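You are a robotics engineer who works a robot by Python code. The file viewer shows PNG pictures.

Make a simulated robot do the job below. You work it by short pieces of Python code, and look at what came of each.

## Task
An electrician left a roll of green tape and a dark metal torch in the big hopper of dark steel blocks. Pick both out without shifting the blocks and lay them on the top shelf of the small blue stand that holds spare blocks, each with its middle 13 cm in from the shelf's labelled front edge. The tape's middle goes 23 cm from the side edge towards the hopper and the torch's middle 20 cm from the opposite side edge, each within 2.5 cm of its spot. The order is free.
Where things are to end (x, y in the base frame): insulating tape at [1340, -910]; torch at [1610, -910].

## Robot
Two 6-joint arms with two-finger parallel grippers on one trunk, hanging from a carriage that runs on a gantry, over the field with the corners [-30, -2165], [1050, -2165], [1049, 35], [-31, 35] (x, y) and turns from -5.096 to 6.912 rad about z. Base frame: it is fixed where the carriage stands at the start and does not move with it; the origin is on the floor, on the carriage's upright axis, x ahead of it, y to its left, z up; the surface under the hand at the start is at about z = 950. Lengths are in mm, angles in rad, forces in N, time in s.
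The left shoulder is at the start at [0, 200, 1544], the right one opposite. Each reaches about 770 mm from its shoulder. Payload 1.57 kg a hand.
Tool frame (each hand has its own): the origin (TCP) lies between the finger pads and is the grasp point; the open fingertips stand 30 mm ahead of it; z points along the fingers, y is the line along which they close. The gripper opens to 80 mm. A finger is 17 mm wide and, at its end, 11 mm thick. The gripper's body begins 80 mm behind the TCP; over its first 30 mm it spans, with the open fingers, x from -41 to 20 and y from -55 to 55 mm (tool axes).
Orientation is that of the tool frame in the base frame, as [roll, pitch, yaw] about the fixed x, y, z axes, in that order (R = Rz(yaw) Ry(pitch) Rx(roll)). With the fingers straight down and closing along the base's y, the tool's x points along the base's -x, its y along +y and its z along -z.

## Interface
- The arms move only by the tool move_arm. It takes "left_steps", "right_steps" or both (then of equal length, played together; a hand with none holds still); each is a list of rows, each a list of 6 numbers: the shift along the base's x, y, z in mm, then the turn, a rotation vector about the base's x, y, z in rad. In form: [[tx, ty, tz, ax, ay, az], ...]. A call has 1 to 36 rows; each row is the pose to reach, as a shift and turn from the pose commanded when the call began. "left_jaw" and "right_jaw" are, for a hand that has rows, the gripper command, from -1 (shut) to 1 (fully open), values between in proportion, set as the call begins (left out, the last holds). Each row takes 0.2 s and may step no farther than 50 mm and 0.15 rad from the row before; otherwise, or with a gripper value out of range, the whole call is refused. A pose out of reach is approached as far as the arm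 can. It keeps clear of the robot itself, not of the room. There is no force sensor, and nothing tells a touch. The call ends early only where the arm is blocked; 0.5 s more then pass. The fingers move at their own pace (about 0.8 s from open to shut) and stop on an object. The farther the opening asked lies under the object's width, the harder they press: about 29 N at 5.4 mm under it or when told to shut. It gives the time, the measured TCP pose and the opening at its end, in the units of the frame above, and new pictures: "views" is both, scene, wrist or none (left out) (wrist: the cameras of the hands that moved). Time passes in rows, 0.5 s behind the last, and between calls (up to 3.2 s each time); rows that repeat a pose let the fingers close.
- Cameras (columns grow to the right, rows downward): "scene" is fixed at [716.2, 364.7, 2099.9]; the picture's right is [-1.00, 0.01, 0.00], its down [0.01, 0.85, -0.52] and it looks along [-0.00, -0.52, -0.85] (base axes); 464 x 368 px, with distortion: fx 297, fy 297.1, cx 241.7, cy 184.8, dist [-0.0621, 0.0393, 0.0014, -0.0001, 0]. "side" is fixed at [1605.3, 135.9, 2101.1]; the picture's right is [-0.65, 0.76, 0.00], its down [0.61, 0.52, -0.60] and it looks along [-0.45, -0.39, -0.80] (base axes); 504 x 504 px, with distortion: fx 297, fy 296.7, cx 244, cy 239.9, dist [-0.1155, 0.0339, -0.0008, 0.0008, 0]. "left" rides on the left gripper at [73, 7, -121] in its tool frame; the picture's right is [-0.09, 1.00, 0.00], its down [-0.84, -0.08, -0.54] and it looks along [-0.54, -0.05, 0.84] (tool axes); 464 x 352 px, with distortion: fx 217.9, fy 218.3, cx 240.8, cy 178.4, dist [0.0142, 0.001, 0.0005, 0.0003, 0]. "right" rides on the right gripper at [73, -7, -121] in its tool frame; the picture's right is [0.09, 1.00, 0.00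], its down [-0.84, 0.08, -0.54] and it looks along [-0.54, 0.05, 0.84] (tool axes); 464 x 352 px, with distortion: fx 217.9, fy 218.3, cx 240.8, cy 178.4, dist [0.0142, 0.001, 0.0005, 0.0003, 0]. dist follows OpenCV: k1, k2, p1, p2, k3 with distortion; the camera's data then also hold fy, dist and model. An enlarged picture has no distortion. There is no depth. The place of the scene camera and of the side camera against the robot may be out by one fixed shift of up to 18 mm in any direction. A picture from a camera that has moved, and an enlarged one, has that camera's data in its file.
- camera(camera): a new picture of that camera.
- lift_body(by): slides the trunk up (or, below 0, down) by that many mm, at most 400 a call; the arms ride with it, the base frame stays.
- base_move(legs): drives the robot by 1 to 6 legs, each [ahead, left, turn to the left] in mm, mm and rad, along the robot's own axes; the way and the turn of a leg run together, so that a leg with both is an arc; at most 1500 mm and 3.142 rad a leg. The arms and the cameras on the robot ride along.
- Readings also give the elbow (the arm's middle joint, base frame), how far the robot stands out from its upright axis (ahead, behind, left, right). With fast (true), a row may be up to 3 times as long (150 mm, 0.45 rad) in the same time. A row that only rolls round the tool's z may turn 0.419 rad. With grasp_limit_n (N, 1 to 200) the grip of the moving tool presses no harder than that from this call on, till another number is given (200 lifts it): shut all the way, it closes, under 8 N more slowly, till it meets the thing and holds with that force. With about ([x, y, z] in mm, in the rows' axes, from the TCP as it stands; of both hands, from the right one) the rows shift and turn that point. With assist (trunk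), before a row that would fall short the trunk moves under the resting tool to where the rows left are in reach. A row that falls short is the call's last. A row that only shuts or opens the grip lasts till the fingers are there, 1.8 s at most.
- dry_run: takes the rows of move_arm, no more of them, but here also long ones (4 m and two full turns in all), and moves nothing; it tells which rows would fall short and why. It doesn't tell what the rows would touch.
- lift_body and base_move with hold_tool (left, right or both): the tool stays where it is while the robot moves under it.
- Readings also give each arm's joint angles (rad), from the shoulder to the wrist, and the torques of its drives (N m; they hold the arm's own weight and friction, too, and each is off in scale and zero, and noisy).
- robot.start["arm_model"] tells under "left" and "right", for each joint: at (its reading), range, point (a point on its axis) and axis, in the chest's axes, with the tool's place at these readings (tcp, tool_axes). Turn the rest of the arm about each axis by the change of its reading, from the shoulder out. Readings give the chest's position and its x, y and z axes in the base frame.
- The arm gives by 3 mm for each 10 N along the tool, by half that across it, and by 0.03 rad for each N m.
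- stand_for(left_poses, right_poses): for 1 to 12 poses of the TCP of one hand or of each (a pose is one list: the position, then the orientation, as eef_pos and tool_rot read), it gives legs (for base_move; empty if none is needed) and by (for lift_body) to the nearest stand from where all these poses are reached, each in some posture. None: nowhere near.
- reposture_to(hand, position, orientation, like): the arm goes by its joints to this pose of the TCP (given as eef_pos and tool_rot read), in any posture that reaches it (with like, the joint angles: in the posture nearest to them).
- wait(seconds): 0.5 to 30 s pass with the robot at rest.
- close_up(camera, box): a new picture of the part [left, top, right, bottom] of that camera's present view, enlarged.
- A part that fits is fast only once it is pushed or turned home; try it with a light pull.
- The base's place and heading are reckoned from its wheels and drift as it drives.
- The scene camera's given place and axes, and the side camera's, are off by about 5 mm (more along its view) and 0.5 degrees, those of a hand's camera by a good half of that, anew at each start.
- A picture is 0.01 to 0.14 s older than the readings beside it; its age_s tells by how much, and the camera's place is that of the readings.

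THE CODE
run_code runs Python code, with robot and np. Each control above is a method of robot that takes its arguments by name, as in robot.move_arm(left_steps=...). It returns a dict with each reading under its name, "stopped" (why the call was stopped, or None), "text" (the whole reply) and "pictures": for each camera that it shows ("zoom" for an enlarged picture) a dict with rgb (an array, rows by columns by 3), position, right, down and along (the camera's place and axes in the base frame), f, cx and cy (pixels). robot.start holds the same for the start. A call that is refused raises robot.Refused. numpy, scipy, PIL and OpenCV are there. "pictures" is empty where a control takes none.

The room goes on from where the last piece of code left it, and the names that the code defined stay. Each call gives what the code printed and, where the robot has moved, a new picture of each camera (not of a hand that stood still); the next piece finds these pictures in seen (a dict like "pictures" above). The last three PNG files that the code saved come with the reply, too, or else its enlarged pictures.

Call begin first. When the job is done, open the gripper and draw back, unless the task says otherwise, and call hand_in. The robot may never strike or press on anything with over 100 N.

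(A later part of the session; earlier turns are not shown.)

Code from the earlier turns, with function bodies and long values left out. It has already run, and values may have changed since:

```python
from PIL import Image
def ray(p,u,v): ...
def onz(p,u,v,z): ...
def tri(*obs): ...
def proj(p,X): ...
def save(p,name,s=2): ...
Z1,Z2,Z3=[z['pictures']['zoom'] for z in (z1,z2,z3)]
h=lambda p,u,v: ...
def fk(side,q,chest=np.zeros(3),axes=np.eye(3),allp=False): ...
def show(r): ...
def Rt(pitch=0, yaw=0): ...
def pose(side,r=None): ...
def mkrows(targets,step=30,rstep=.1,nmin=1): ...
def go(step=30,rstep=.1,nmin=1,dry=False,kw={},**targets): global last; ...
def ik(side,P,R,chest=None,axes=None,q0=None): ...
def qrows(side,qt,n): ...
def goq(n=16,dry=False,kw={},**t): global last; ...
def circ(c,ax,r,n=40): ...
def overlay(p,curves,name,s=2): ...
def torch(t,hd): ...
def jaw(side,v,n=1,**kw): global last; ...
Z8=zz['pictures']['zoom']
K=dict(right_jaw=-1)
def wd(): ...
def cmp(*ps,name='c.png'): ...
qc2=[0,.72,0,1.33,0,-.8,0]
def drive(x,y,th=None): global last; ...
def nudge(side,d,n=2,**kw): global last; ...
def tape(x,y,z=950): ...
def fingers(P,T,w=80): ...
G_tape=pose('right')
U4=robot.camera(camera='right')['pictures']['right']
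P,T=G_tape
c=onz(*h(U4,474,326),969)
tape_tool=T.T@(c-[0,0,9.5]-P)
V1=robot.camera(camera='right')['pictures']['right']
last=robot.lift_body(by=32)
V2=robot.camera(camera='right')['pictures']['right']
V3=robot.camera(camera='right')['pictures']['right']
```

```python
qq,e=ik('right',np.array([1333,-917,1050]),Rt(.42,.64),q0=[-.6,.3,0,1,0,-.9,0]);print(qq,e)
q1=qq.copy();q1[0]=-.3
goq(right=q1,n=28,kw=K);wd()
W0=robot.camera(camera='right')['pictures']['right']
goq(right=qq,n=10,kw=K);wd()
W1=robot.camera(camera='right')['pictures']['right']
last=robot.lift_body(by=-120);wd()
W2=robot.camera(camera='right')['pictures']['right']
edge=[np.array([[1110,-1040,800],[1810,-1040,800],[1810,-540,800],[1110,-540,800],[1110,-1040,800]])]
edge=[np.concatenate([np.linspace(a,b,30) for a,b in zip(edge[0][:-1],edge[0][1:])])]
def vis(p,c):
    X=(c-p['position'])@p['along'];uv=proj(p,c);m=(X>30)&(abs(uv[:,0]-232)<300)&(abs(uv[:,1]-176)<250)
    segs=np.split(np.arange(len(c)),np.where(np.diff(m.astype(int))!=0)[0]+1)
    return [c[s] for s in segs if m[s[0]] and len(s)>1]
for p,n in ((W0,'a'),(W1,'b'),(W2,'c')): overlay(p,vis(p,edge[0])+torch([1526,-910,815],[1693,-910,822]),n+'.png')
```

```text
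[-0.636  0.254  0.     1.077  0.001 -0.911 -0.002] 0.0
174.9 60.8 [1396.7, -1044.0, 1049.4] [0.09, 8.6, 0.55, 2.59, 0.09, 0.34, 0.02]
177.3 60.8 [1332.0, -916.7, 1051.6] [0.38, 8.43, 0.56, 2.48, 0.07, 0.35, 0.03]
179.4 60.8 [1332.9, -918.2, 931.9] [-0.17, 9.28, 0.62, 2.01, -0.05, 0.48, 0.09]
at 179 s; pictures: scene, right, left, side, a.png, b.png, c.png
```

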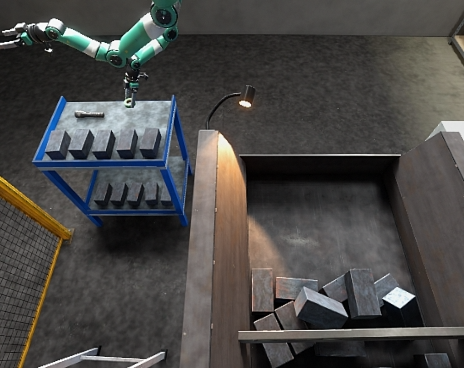

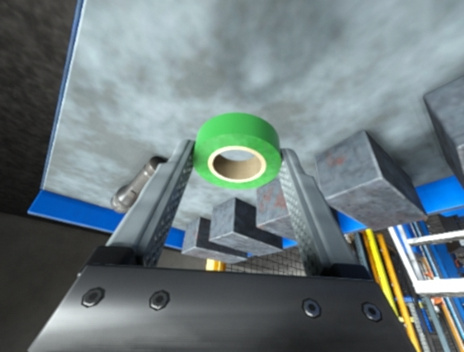

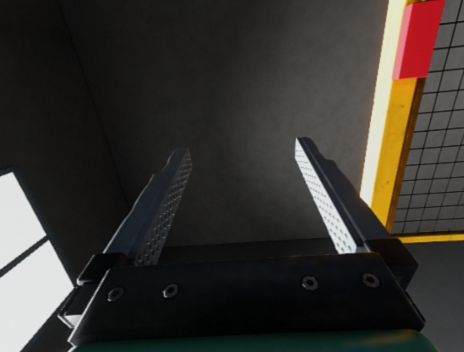

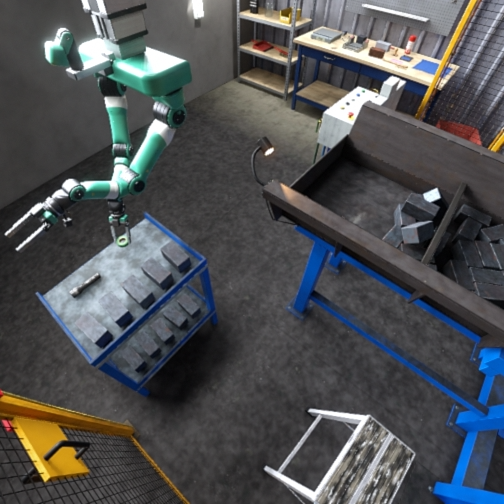

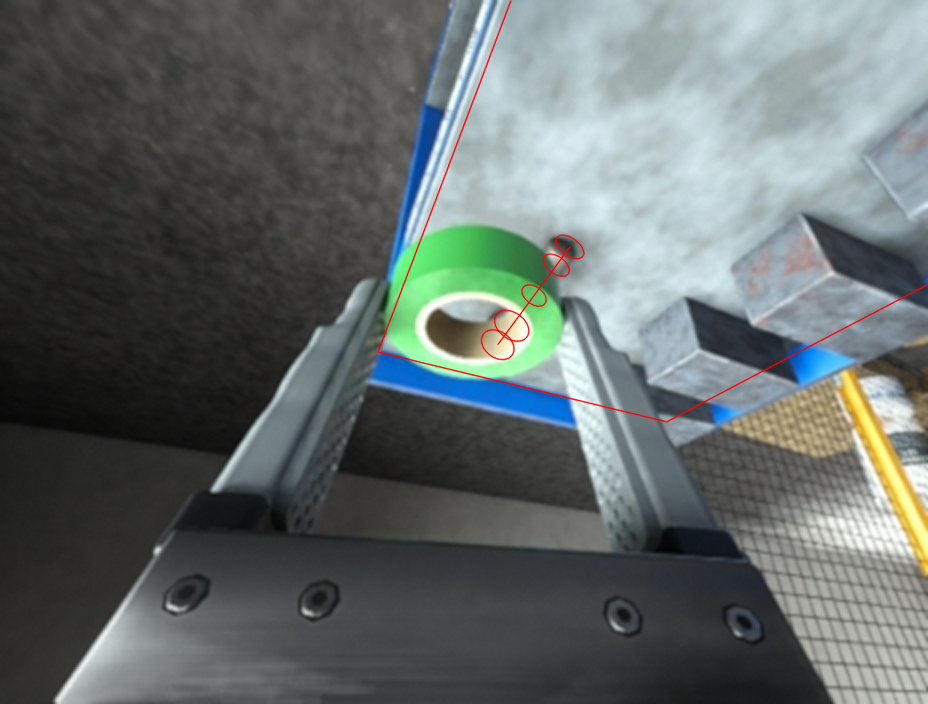

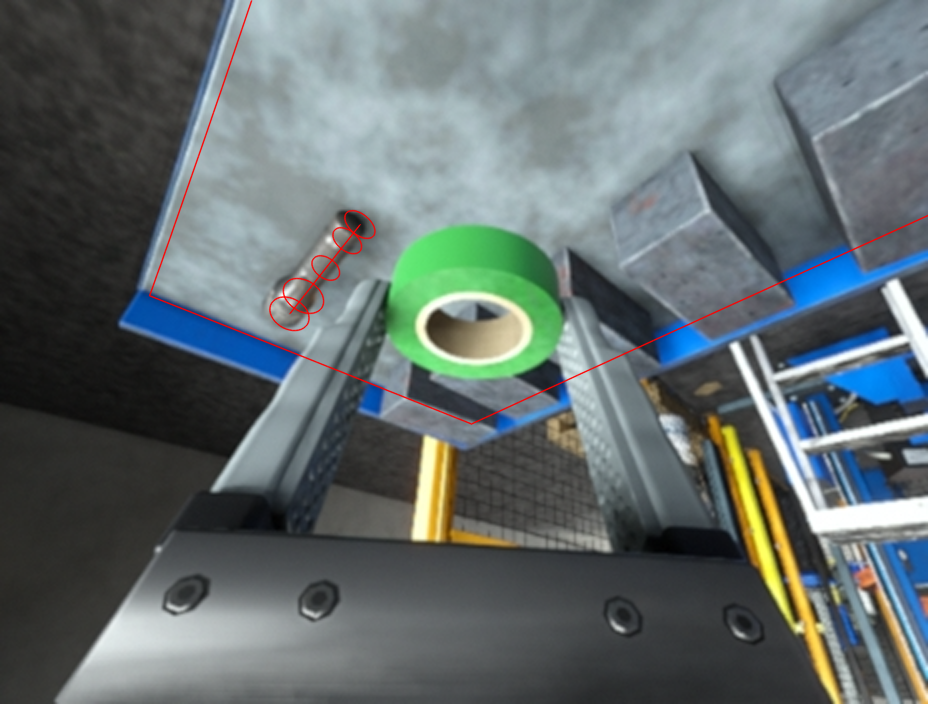

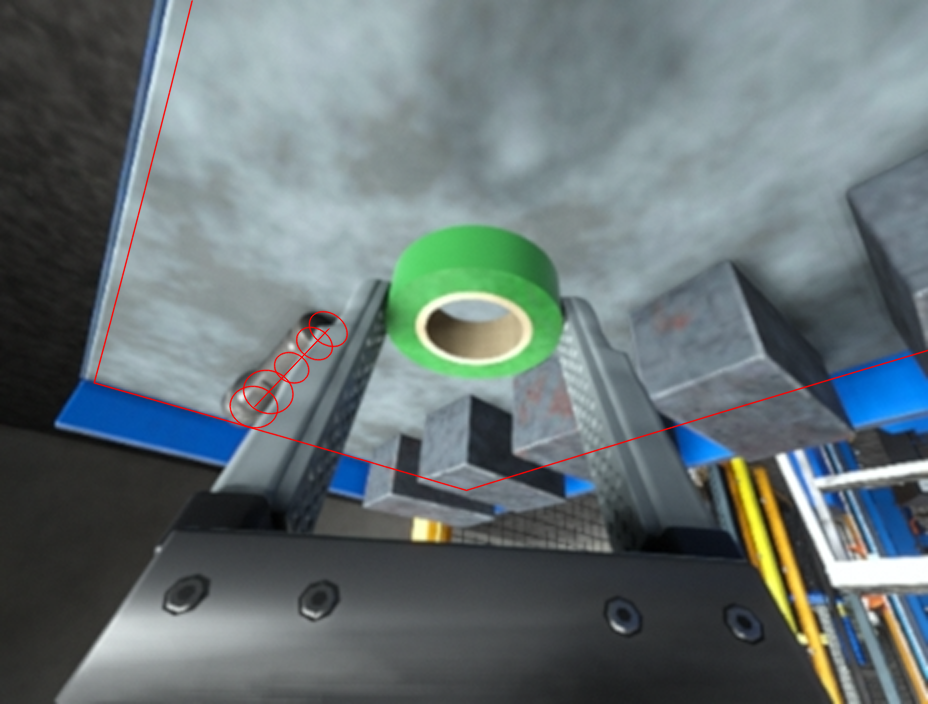

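```python
for p,pts in ((W2,[(171,0),(88,379)]),(W1,[(235,0),(141,292)]),(W0,[(498,0)])):
    print([onz(*h(p,u,v),800) for u,v in pts])
print('corner',tri(h(W1,141,292),h(W2,88,379)))
print('blk',tri(h(W0,804,214),h(W1,567,246)),tri(h(W1,690,152),h(W2,728,262)),onz(*h(W2,728,262),800),onz(*h(W1,690,152),800),onz(*h(W2,847,192),800),onz(*h(W1,776,80),800))
P,T=pose('right');print('tape now',P+T@tape_tool)
# shelf frame from the fixed side camera: homography via the rail-top corners
z=robot.close_up(camera='side',box=[25,200,235,410]);save(z['pictures']['zoom'],'a.png')
```

```text
[array([ 1382.443, -1046.222,   800.   ]), array([ 1805.128, -1045.089,   800.   ])]
[array([ 1434.379, -1047.596,   800.   ]), array([ 1809.934, -1048.221,   800.   ])]
[array([ 1385.761, -1047.009,   800.   ])]
corner (array([ 1818.845, -1047.743,   794.818]), array([1.354, 1.354]))
blk (array([1412.747, -753.854,  818.284]), array([0.961, 0.961])) (array([1293.833, -746.913,  801.135]), array([0.594, 0.594])) [1294.695 -745.736  800.   ] [1293.432 -745.937  800.   ] [1230.127 -751.852  800.   ] [1229.608 -752.668  800.   ]
tape now [1340.706 -914.793  908.159]
at 179 s; pictures: a.png
```

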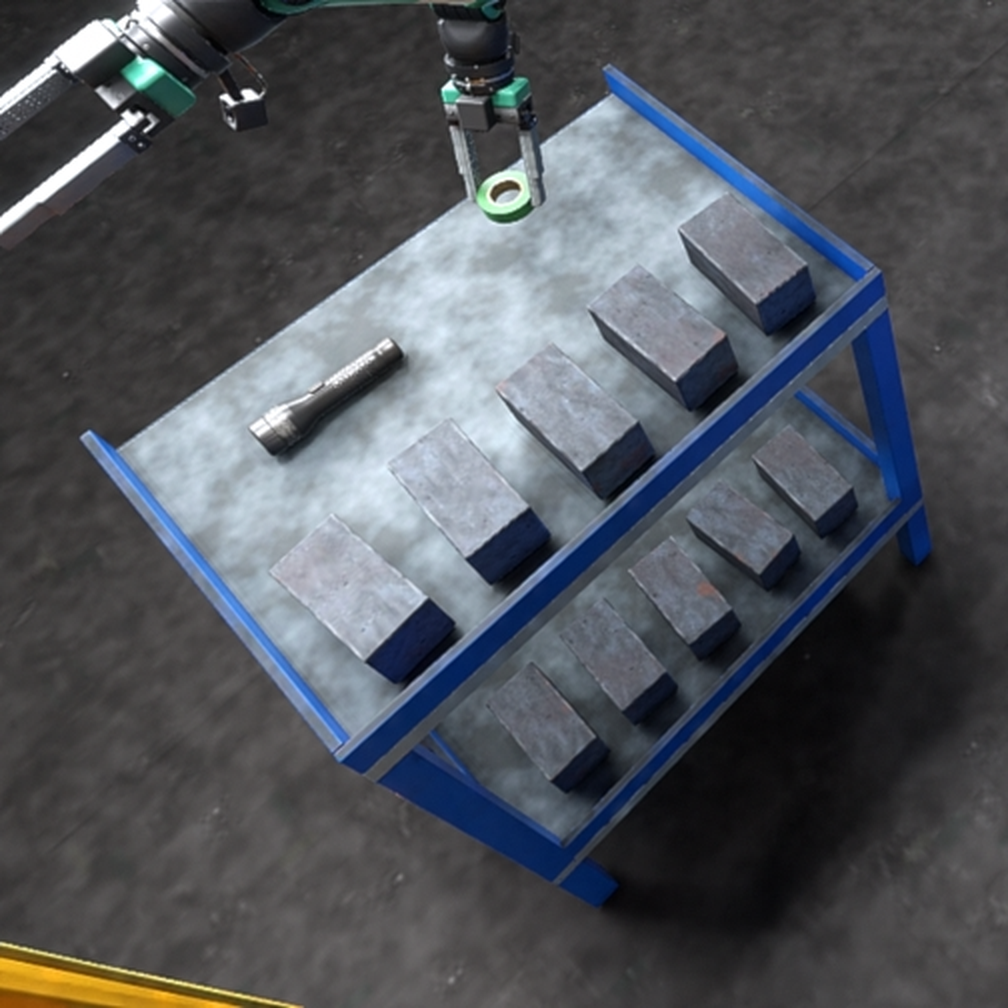

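```python
last=robot.lift_body(by=-62);wd()
go(right=([1334,-917,845],Rt(.4,.64)),step=6,kw=K);wd()
go(right=([1334,-917,833.5],Rt(.4,.64)),step=3,kw=K);wd();print(last['right_tool_rot'])
X1=robot.camera(camera='right')['pictures']['right'];cmp(U4,X1)
```

```text
180.8 60.8 [1333.0, -917.7, 870.7] [-0.55, 8.27, 0.54, 2.35, -0.11, 0.44, 0.11]
182.2 60.8 [1334.7, -917.8, 844.9] [0.06, 9.24, 0.55, 2.39, -0.01, 0.35, 0.02]
183.3 60.8 [1333.1, -915.6, 832.0] [0.04, 9.69, 0.45, 1.52, 0.06, 0.17, 0.03]
[3.14, 0.397, -2.498]
at 183 s; pictures: scene, right, left, side, c.png
```

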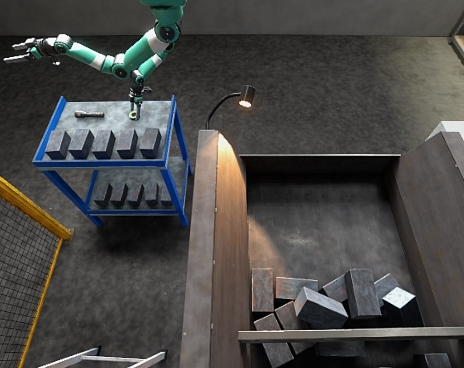

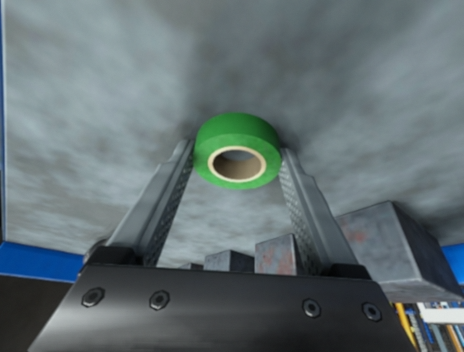

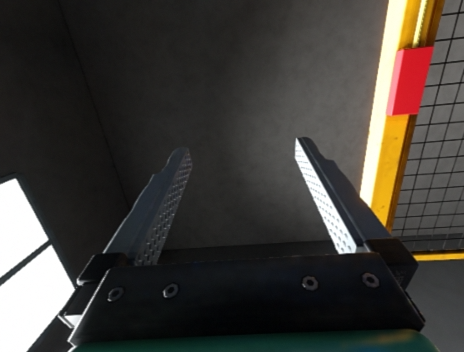

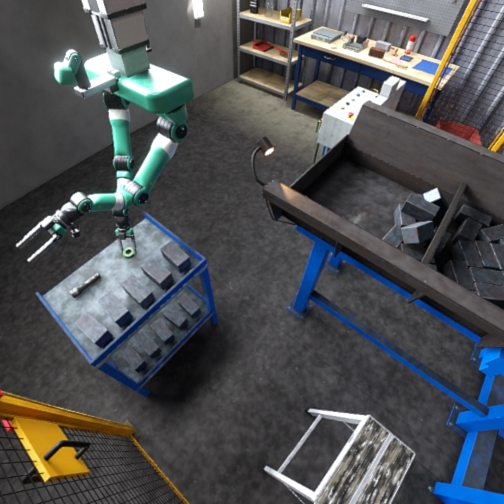

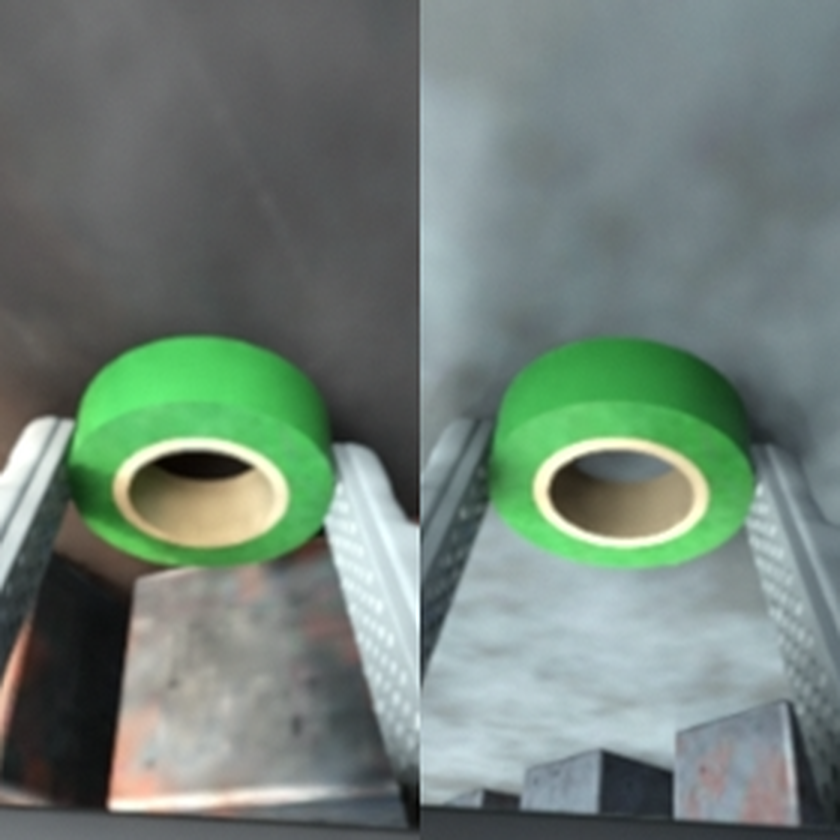

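```python
jaw('right',1,n=5);wd()
nudge('right',[0,0,35],n=7)
last=robot.lift_body(by=178);wd()
Y1=robot.camera(camera='right')['pictures']['right']
goq(right=[0.2,.6,0,1.1,0,-.85,0],n=20);wd()
last=robot.wait(seconds=2)
F1=robot.close_up(camera='side',box=[25,200,235,410])['pictures']['zoom'];save(F1,'a.png')
F2=robot.close_up(camera='scene',box=[40,85,190,175])['pictures']['zoom'];save(F2,'b.png')
F3=robot.close_up(camera='side',box=[360,170,470,280])['pictures']['zoom']
Image.fromarray(np.hstack([Z8['rgb'],F3['rgb']])).save('c.png')
```

```text
184.9 79.7 [1332.9, -915.6, 831.9] [0.04, 9.64, 0.72, 1.88, 0.0, 0.32, 0.08]
None [1331.9, -914.6, 867.4] [-3.136, 0.405, -2.498] 79.7 [-0.46, 8.52, 0.62, 2.47, -0.11, 0.27, 0.11]
189.7 79.7 [1332.8, -916.9, 1044.8] [0.12, 8.67, 0.34, 2.55, 0.0, 0.22, 0.05]
194.3 79.7 [1586.7, -1287.5, 1241.0] [0.24, 12.59, 0.44, 3.29, -0.1, 0.63, 0.06]
at 196 s; pictures: scene, right, left, side, a.png, b.png, c.png
```

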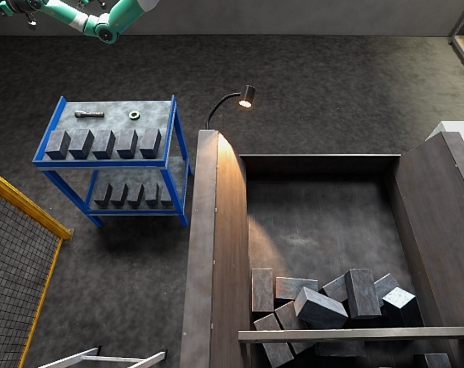

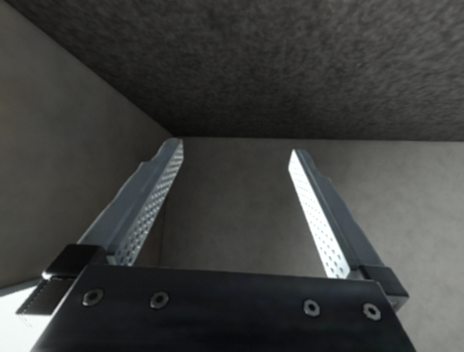

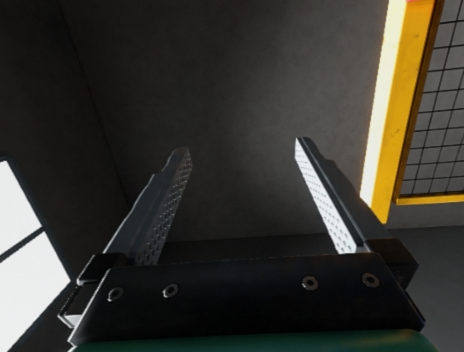

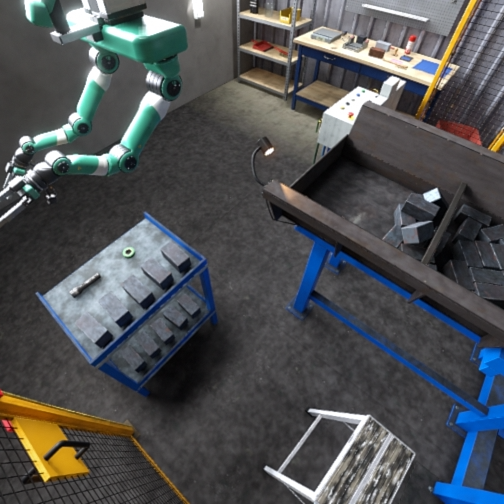

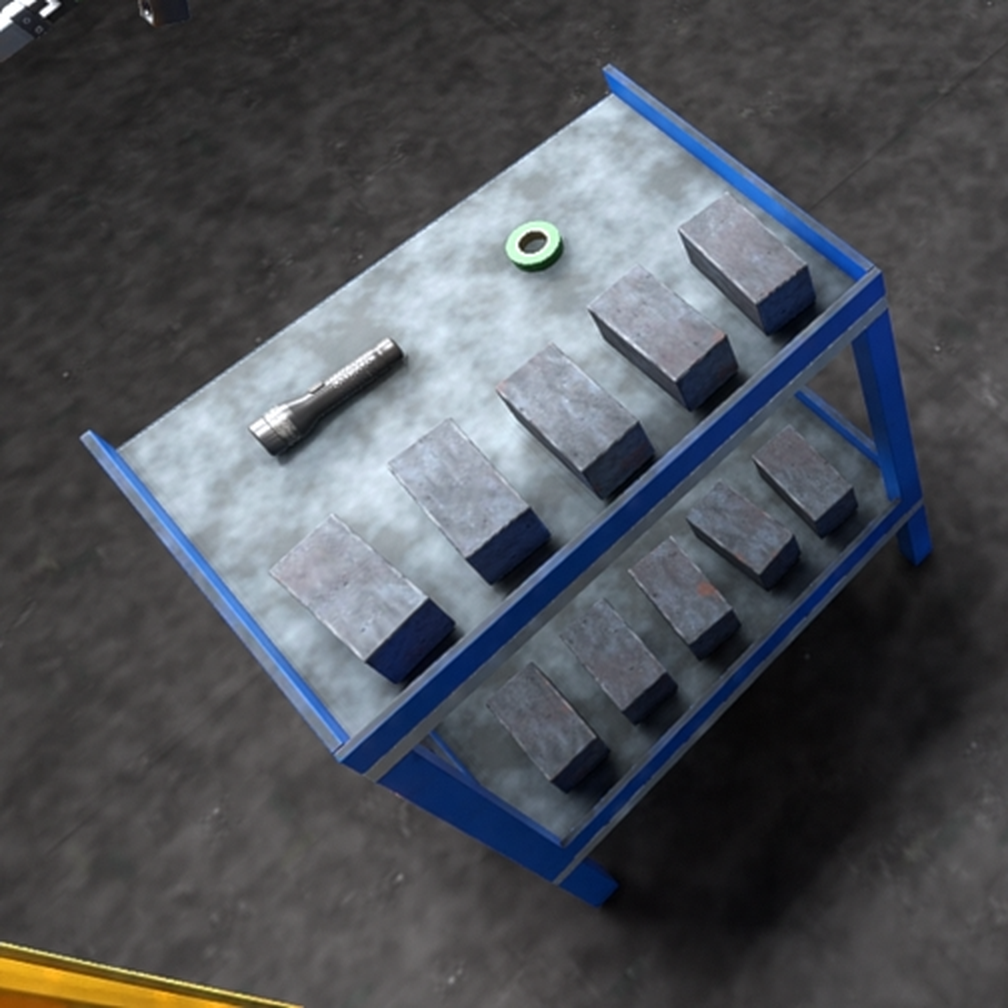

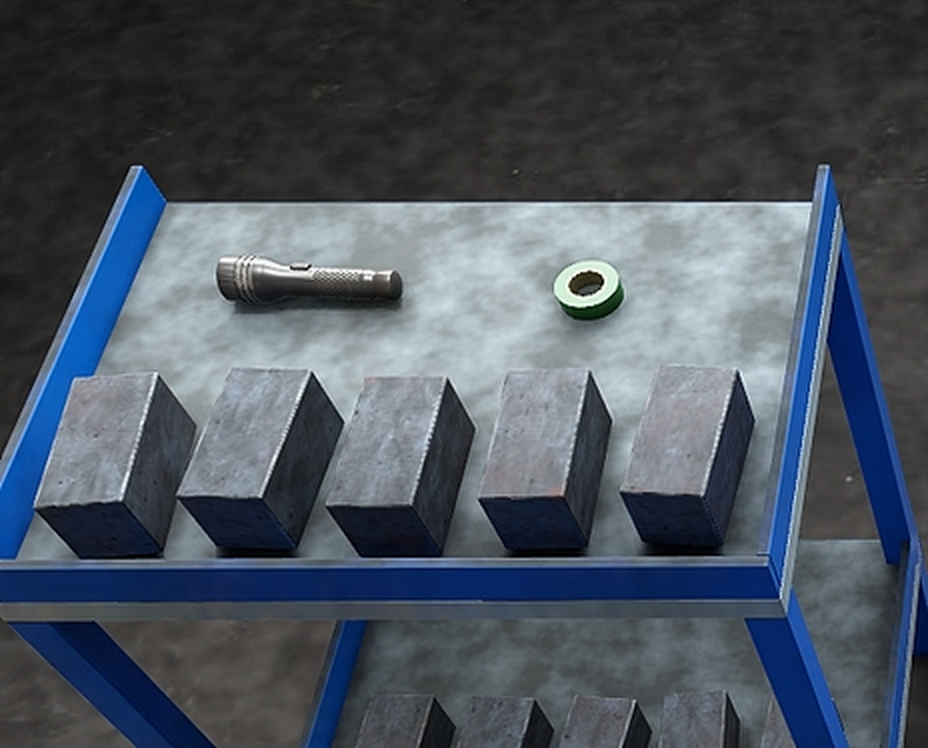

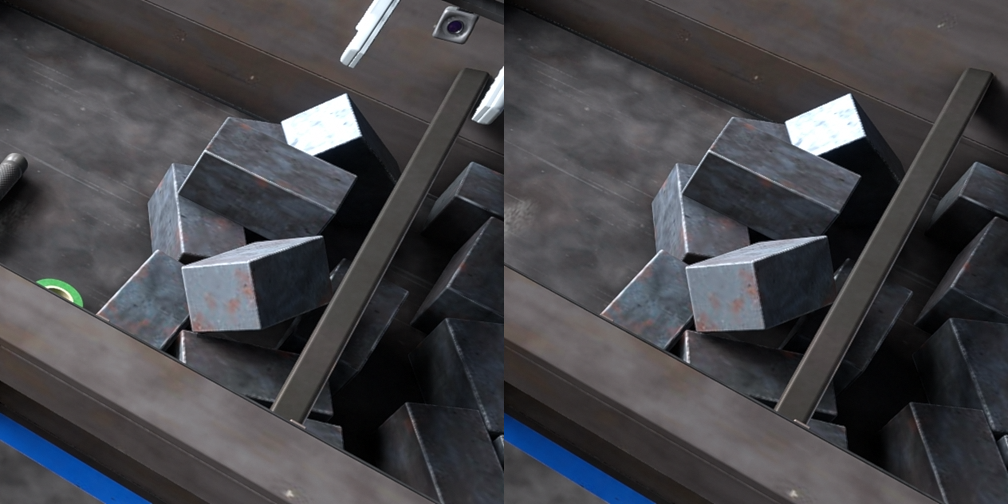

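```python
for name,p,near,far,tpx,t1,t2 in (('side',F1,(606,68),(82,436),(533,242),(394,347),(262,438)),('scene',F2,(830,166),(131,167),(586,284),(396,285),(224,278))):
    a=onz(*h(p,*near),850);b=onz(*h(p,*far),850)
    if name=='side': a=onz(*h(p,610,65),850)
    ex=(b-a);L=np.linalg.norm(ex);ex/=L;ey=np.array([-ex[1],ex[0],0])
    tc=onz(*h(p,*tpx),819)-a;m=(onz(*h(p,*t1),815)+onz(*h(p,*t2),822))/2-a
    print(name,'shelf length',round(L),'| tape from hopper side',round(tc@ex),'from front',round(tc@ey),'| torch from far side',round(L-m@ex),'from front',round(m@ey))
F4=robot.close_up(camera='scene',box=[230,170,400,340])['pictures']['zoom']
F5=robot.close_up(camera='side',box=[320,150,480,290])['pictures']['zoom']
Image.fromarray(np.hstack([Z1['rgb'],F4['rgb']])).save('a.png')
Image.fromarray(np.hstack([Z3['rgb'],F5['rgb']])).save('b.png')
```

```text
side shelf length 692 | tape from hopper side 226 from front 130 | torch from far side 199 from front 125
scene shelf length 706 | tape from hopper side 231 from front 132 | torch from far side 201 from front 128
at 196 s; pictures: a.png, b.png
```

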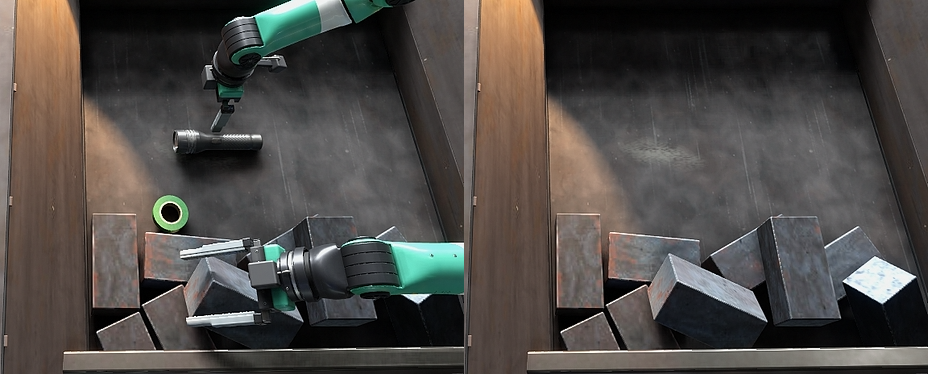

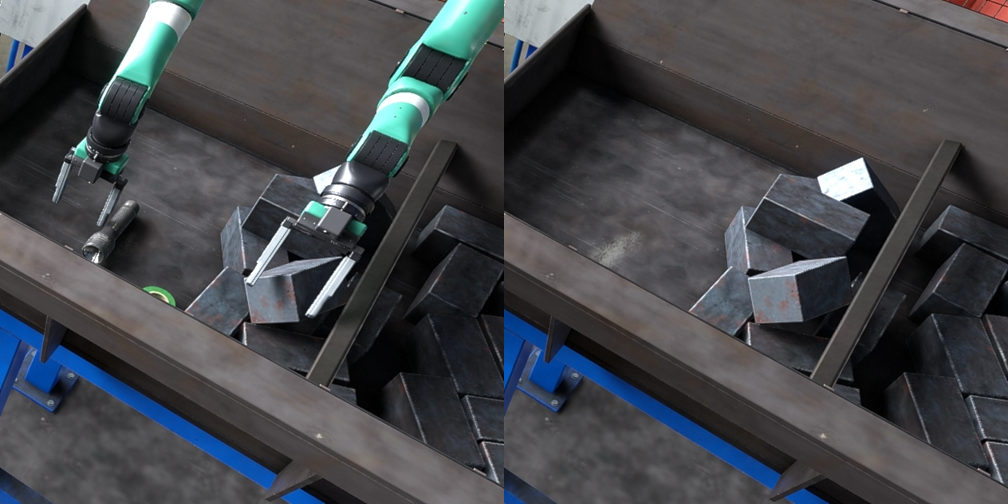

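Request:
hand_in()

```text
Handed in.
```

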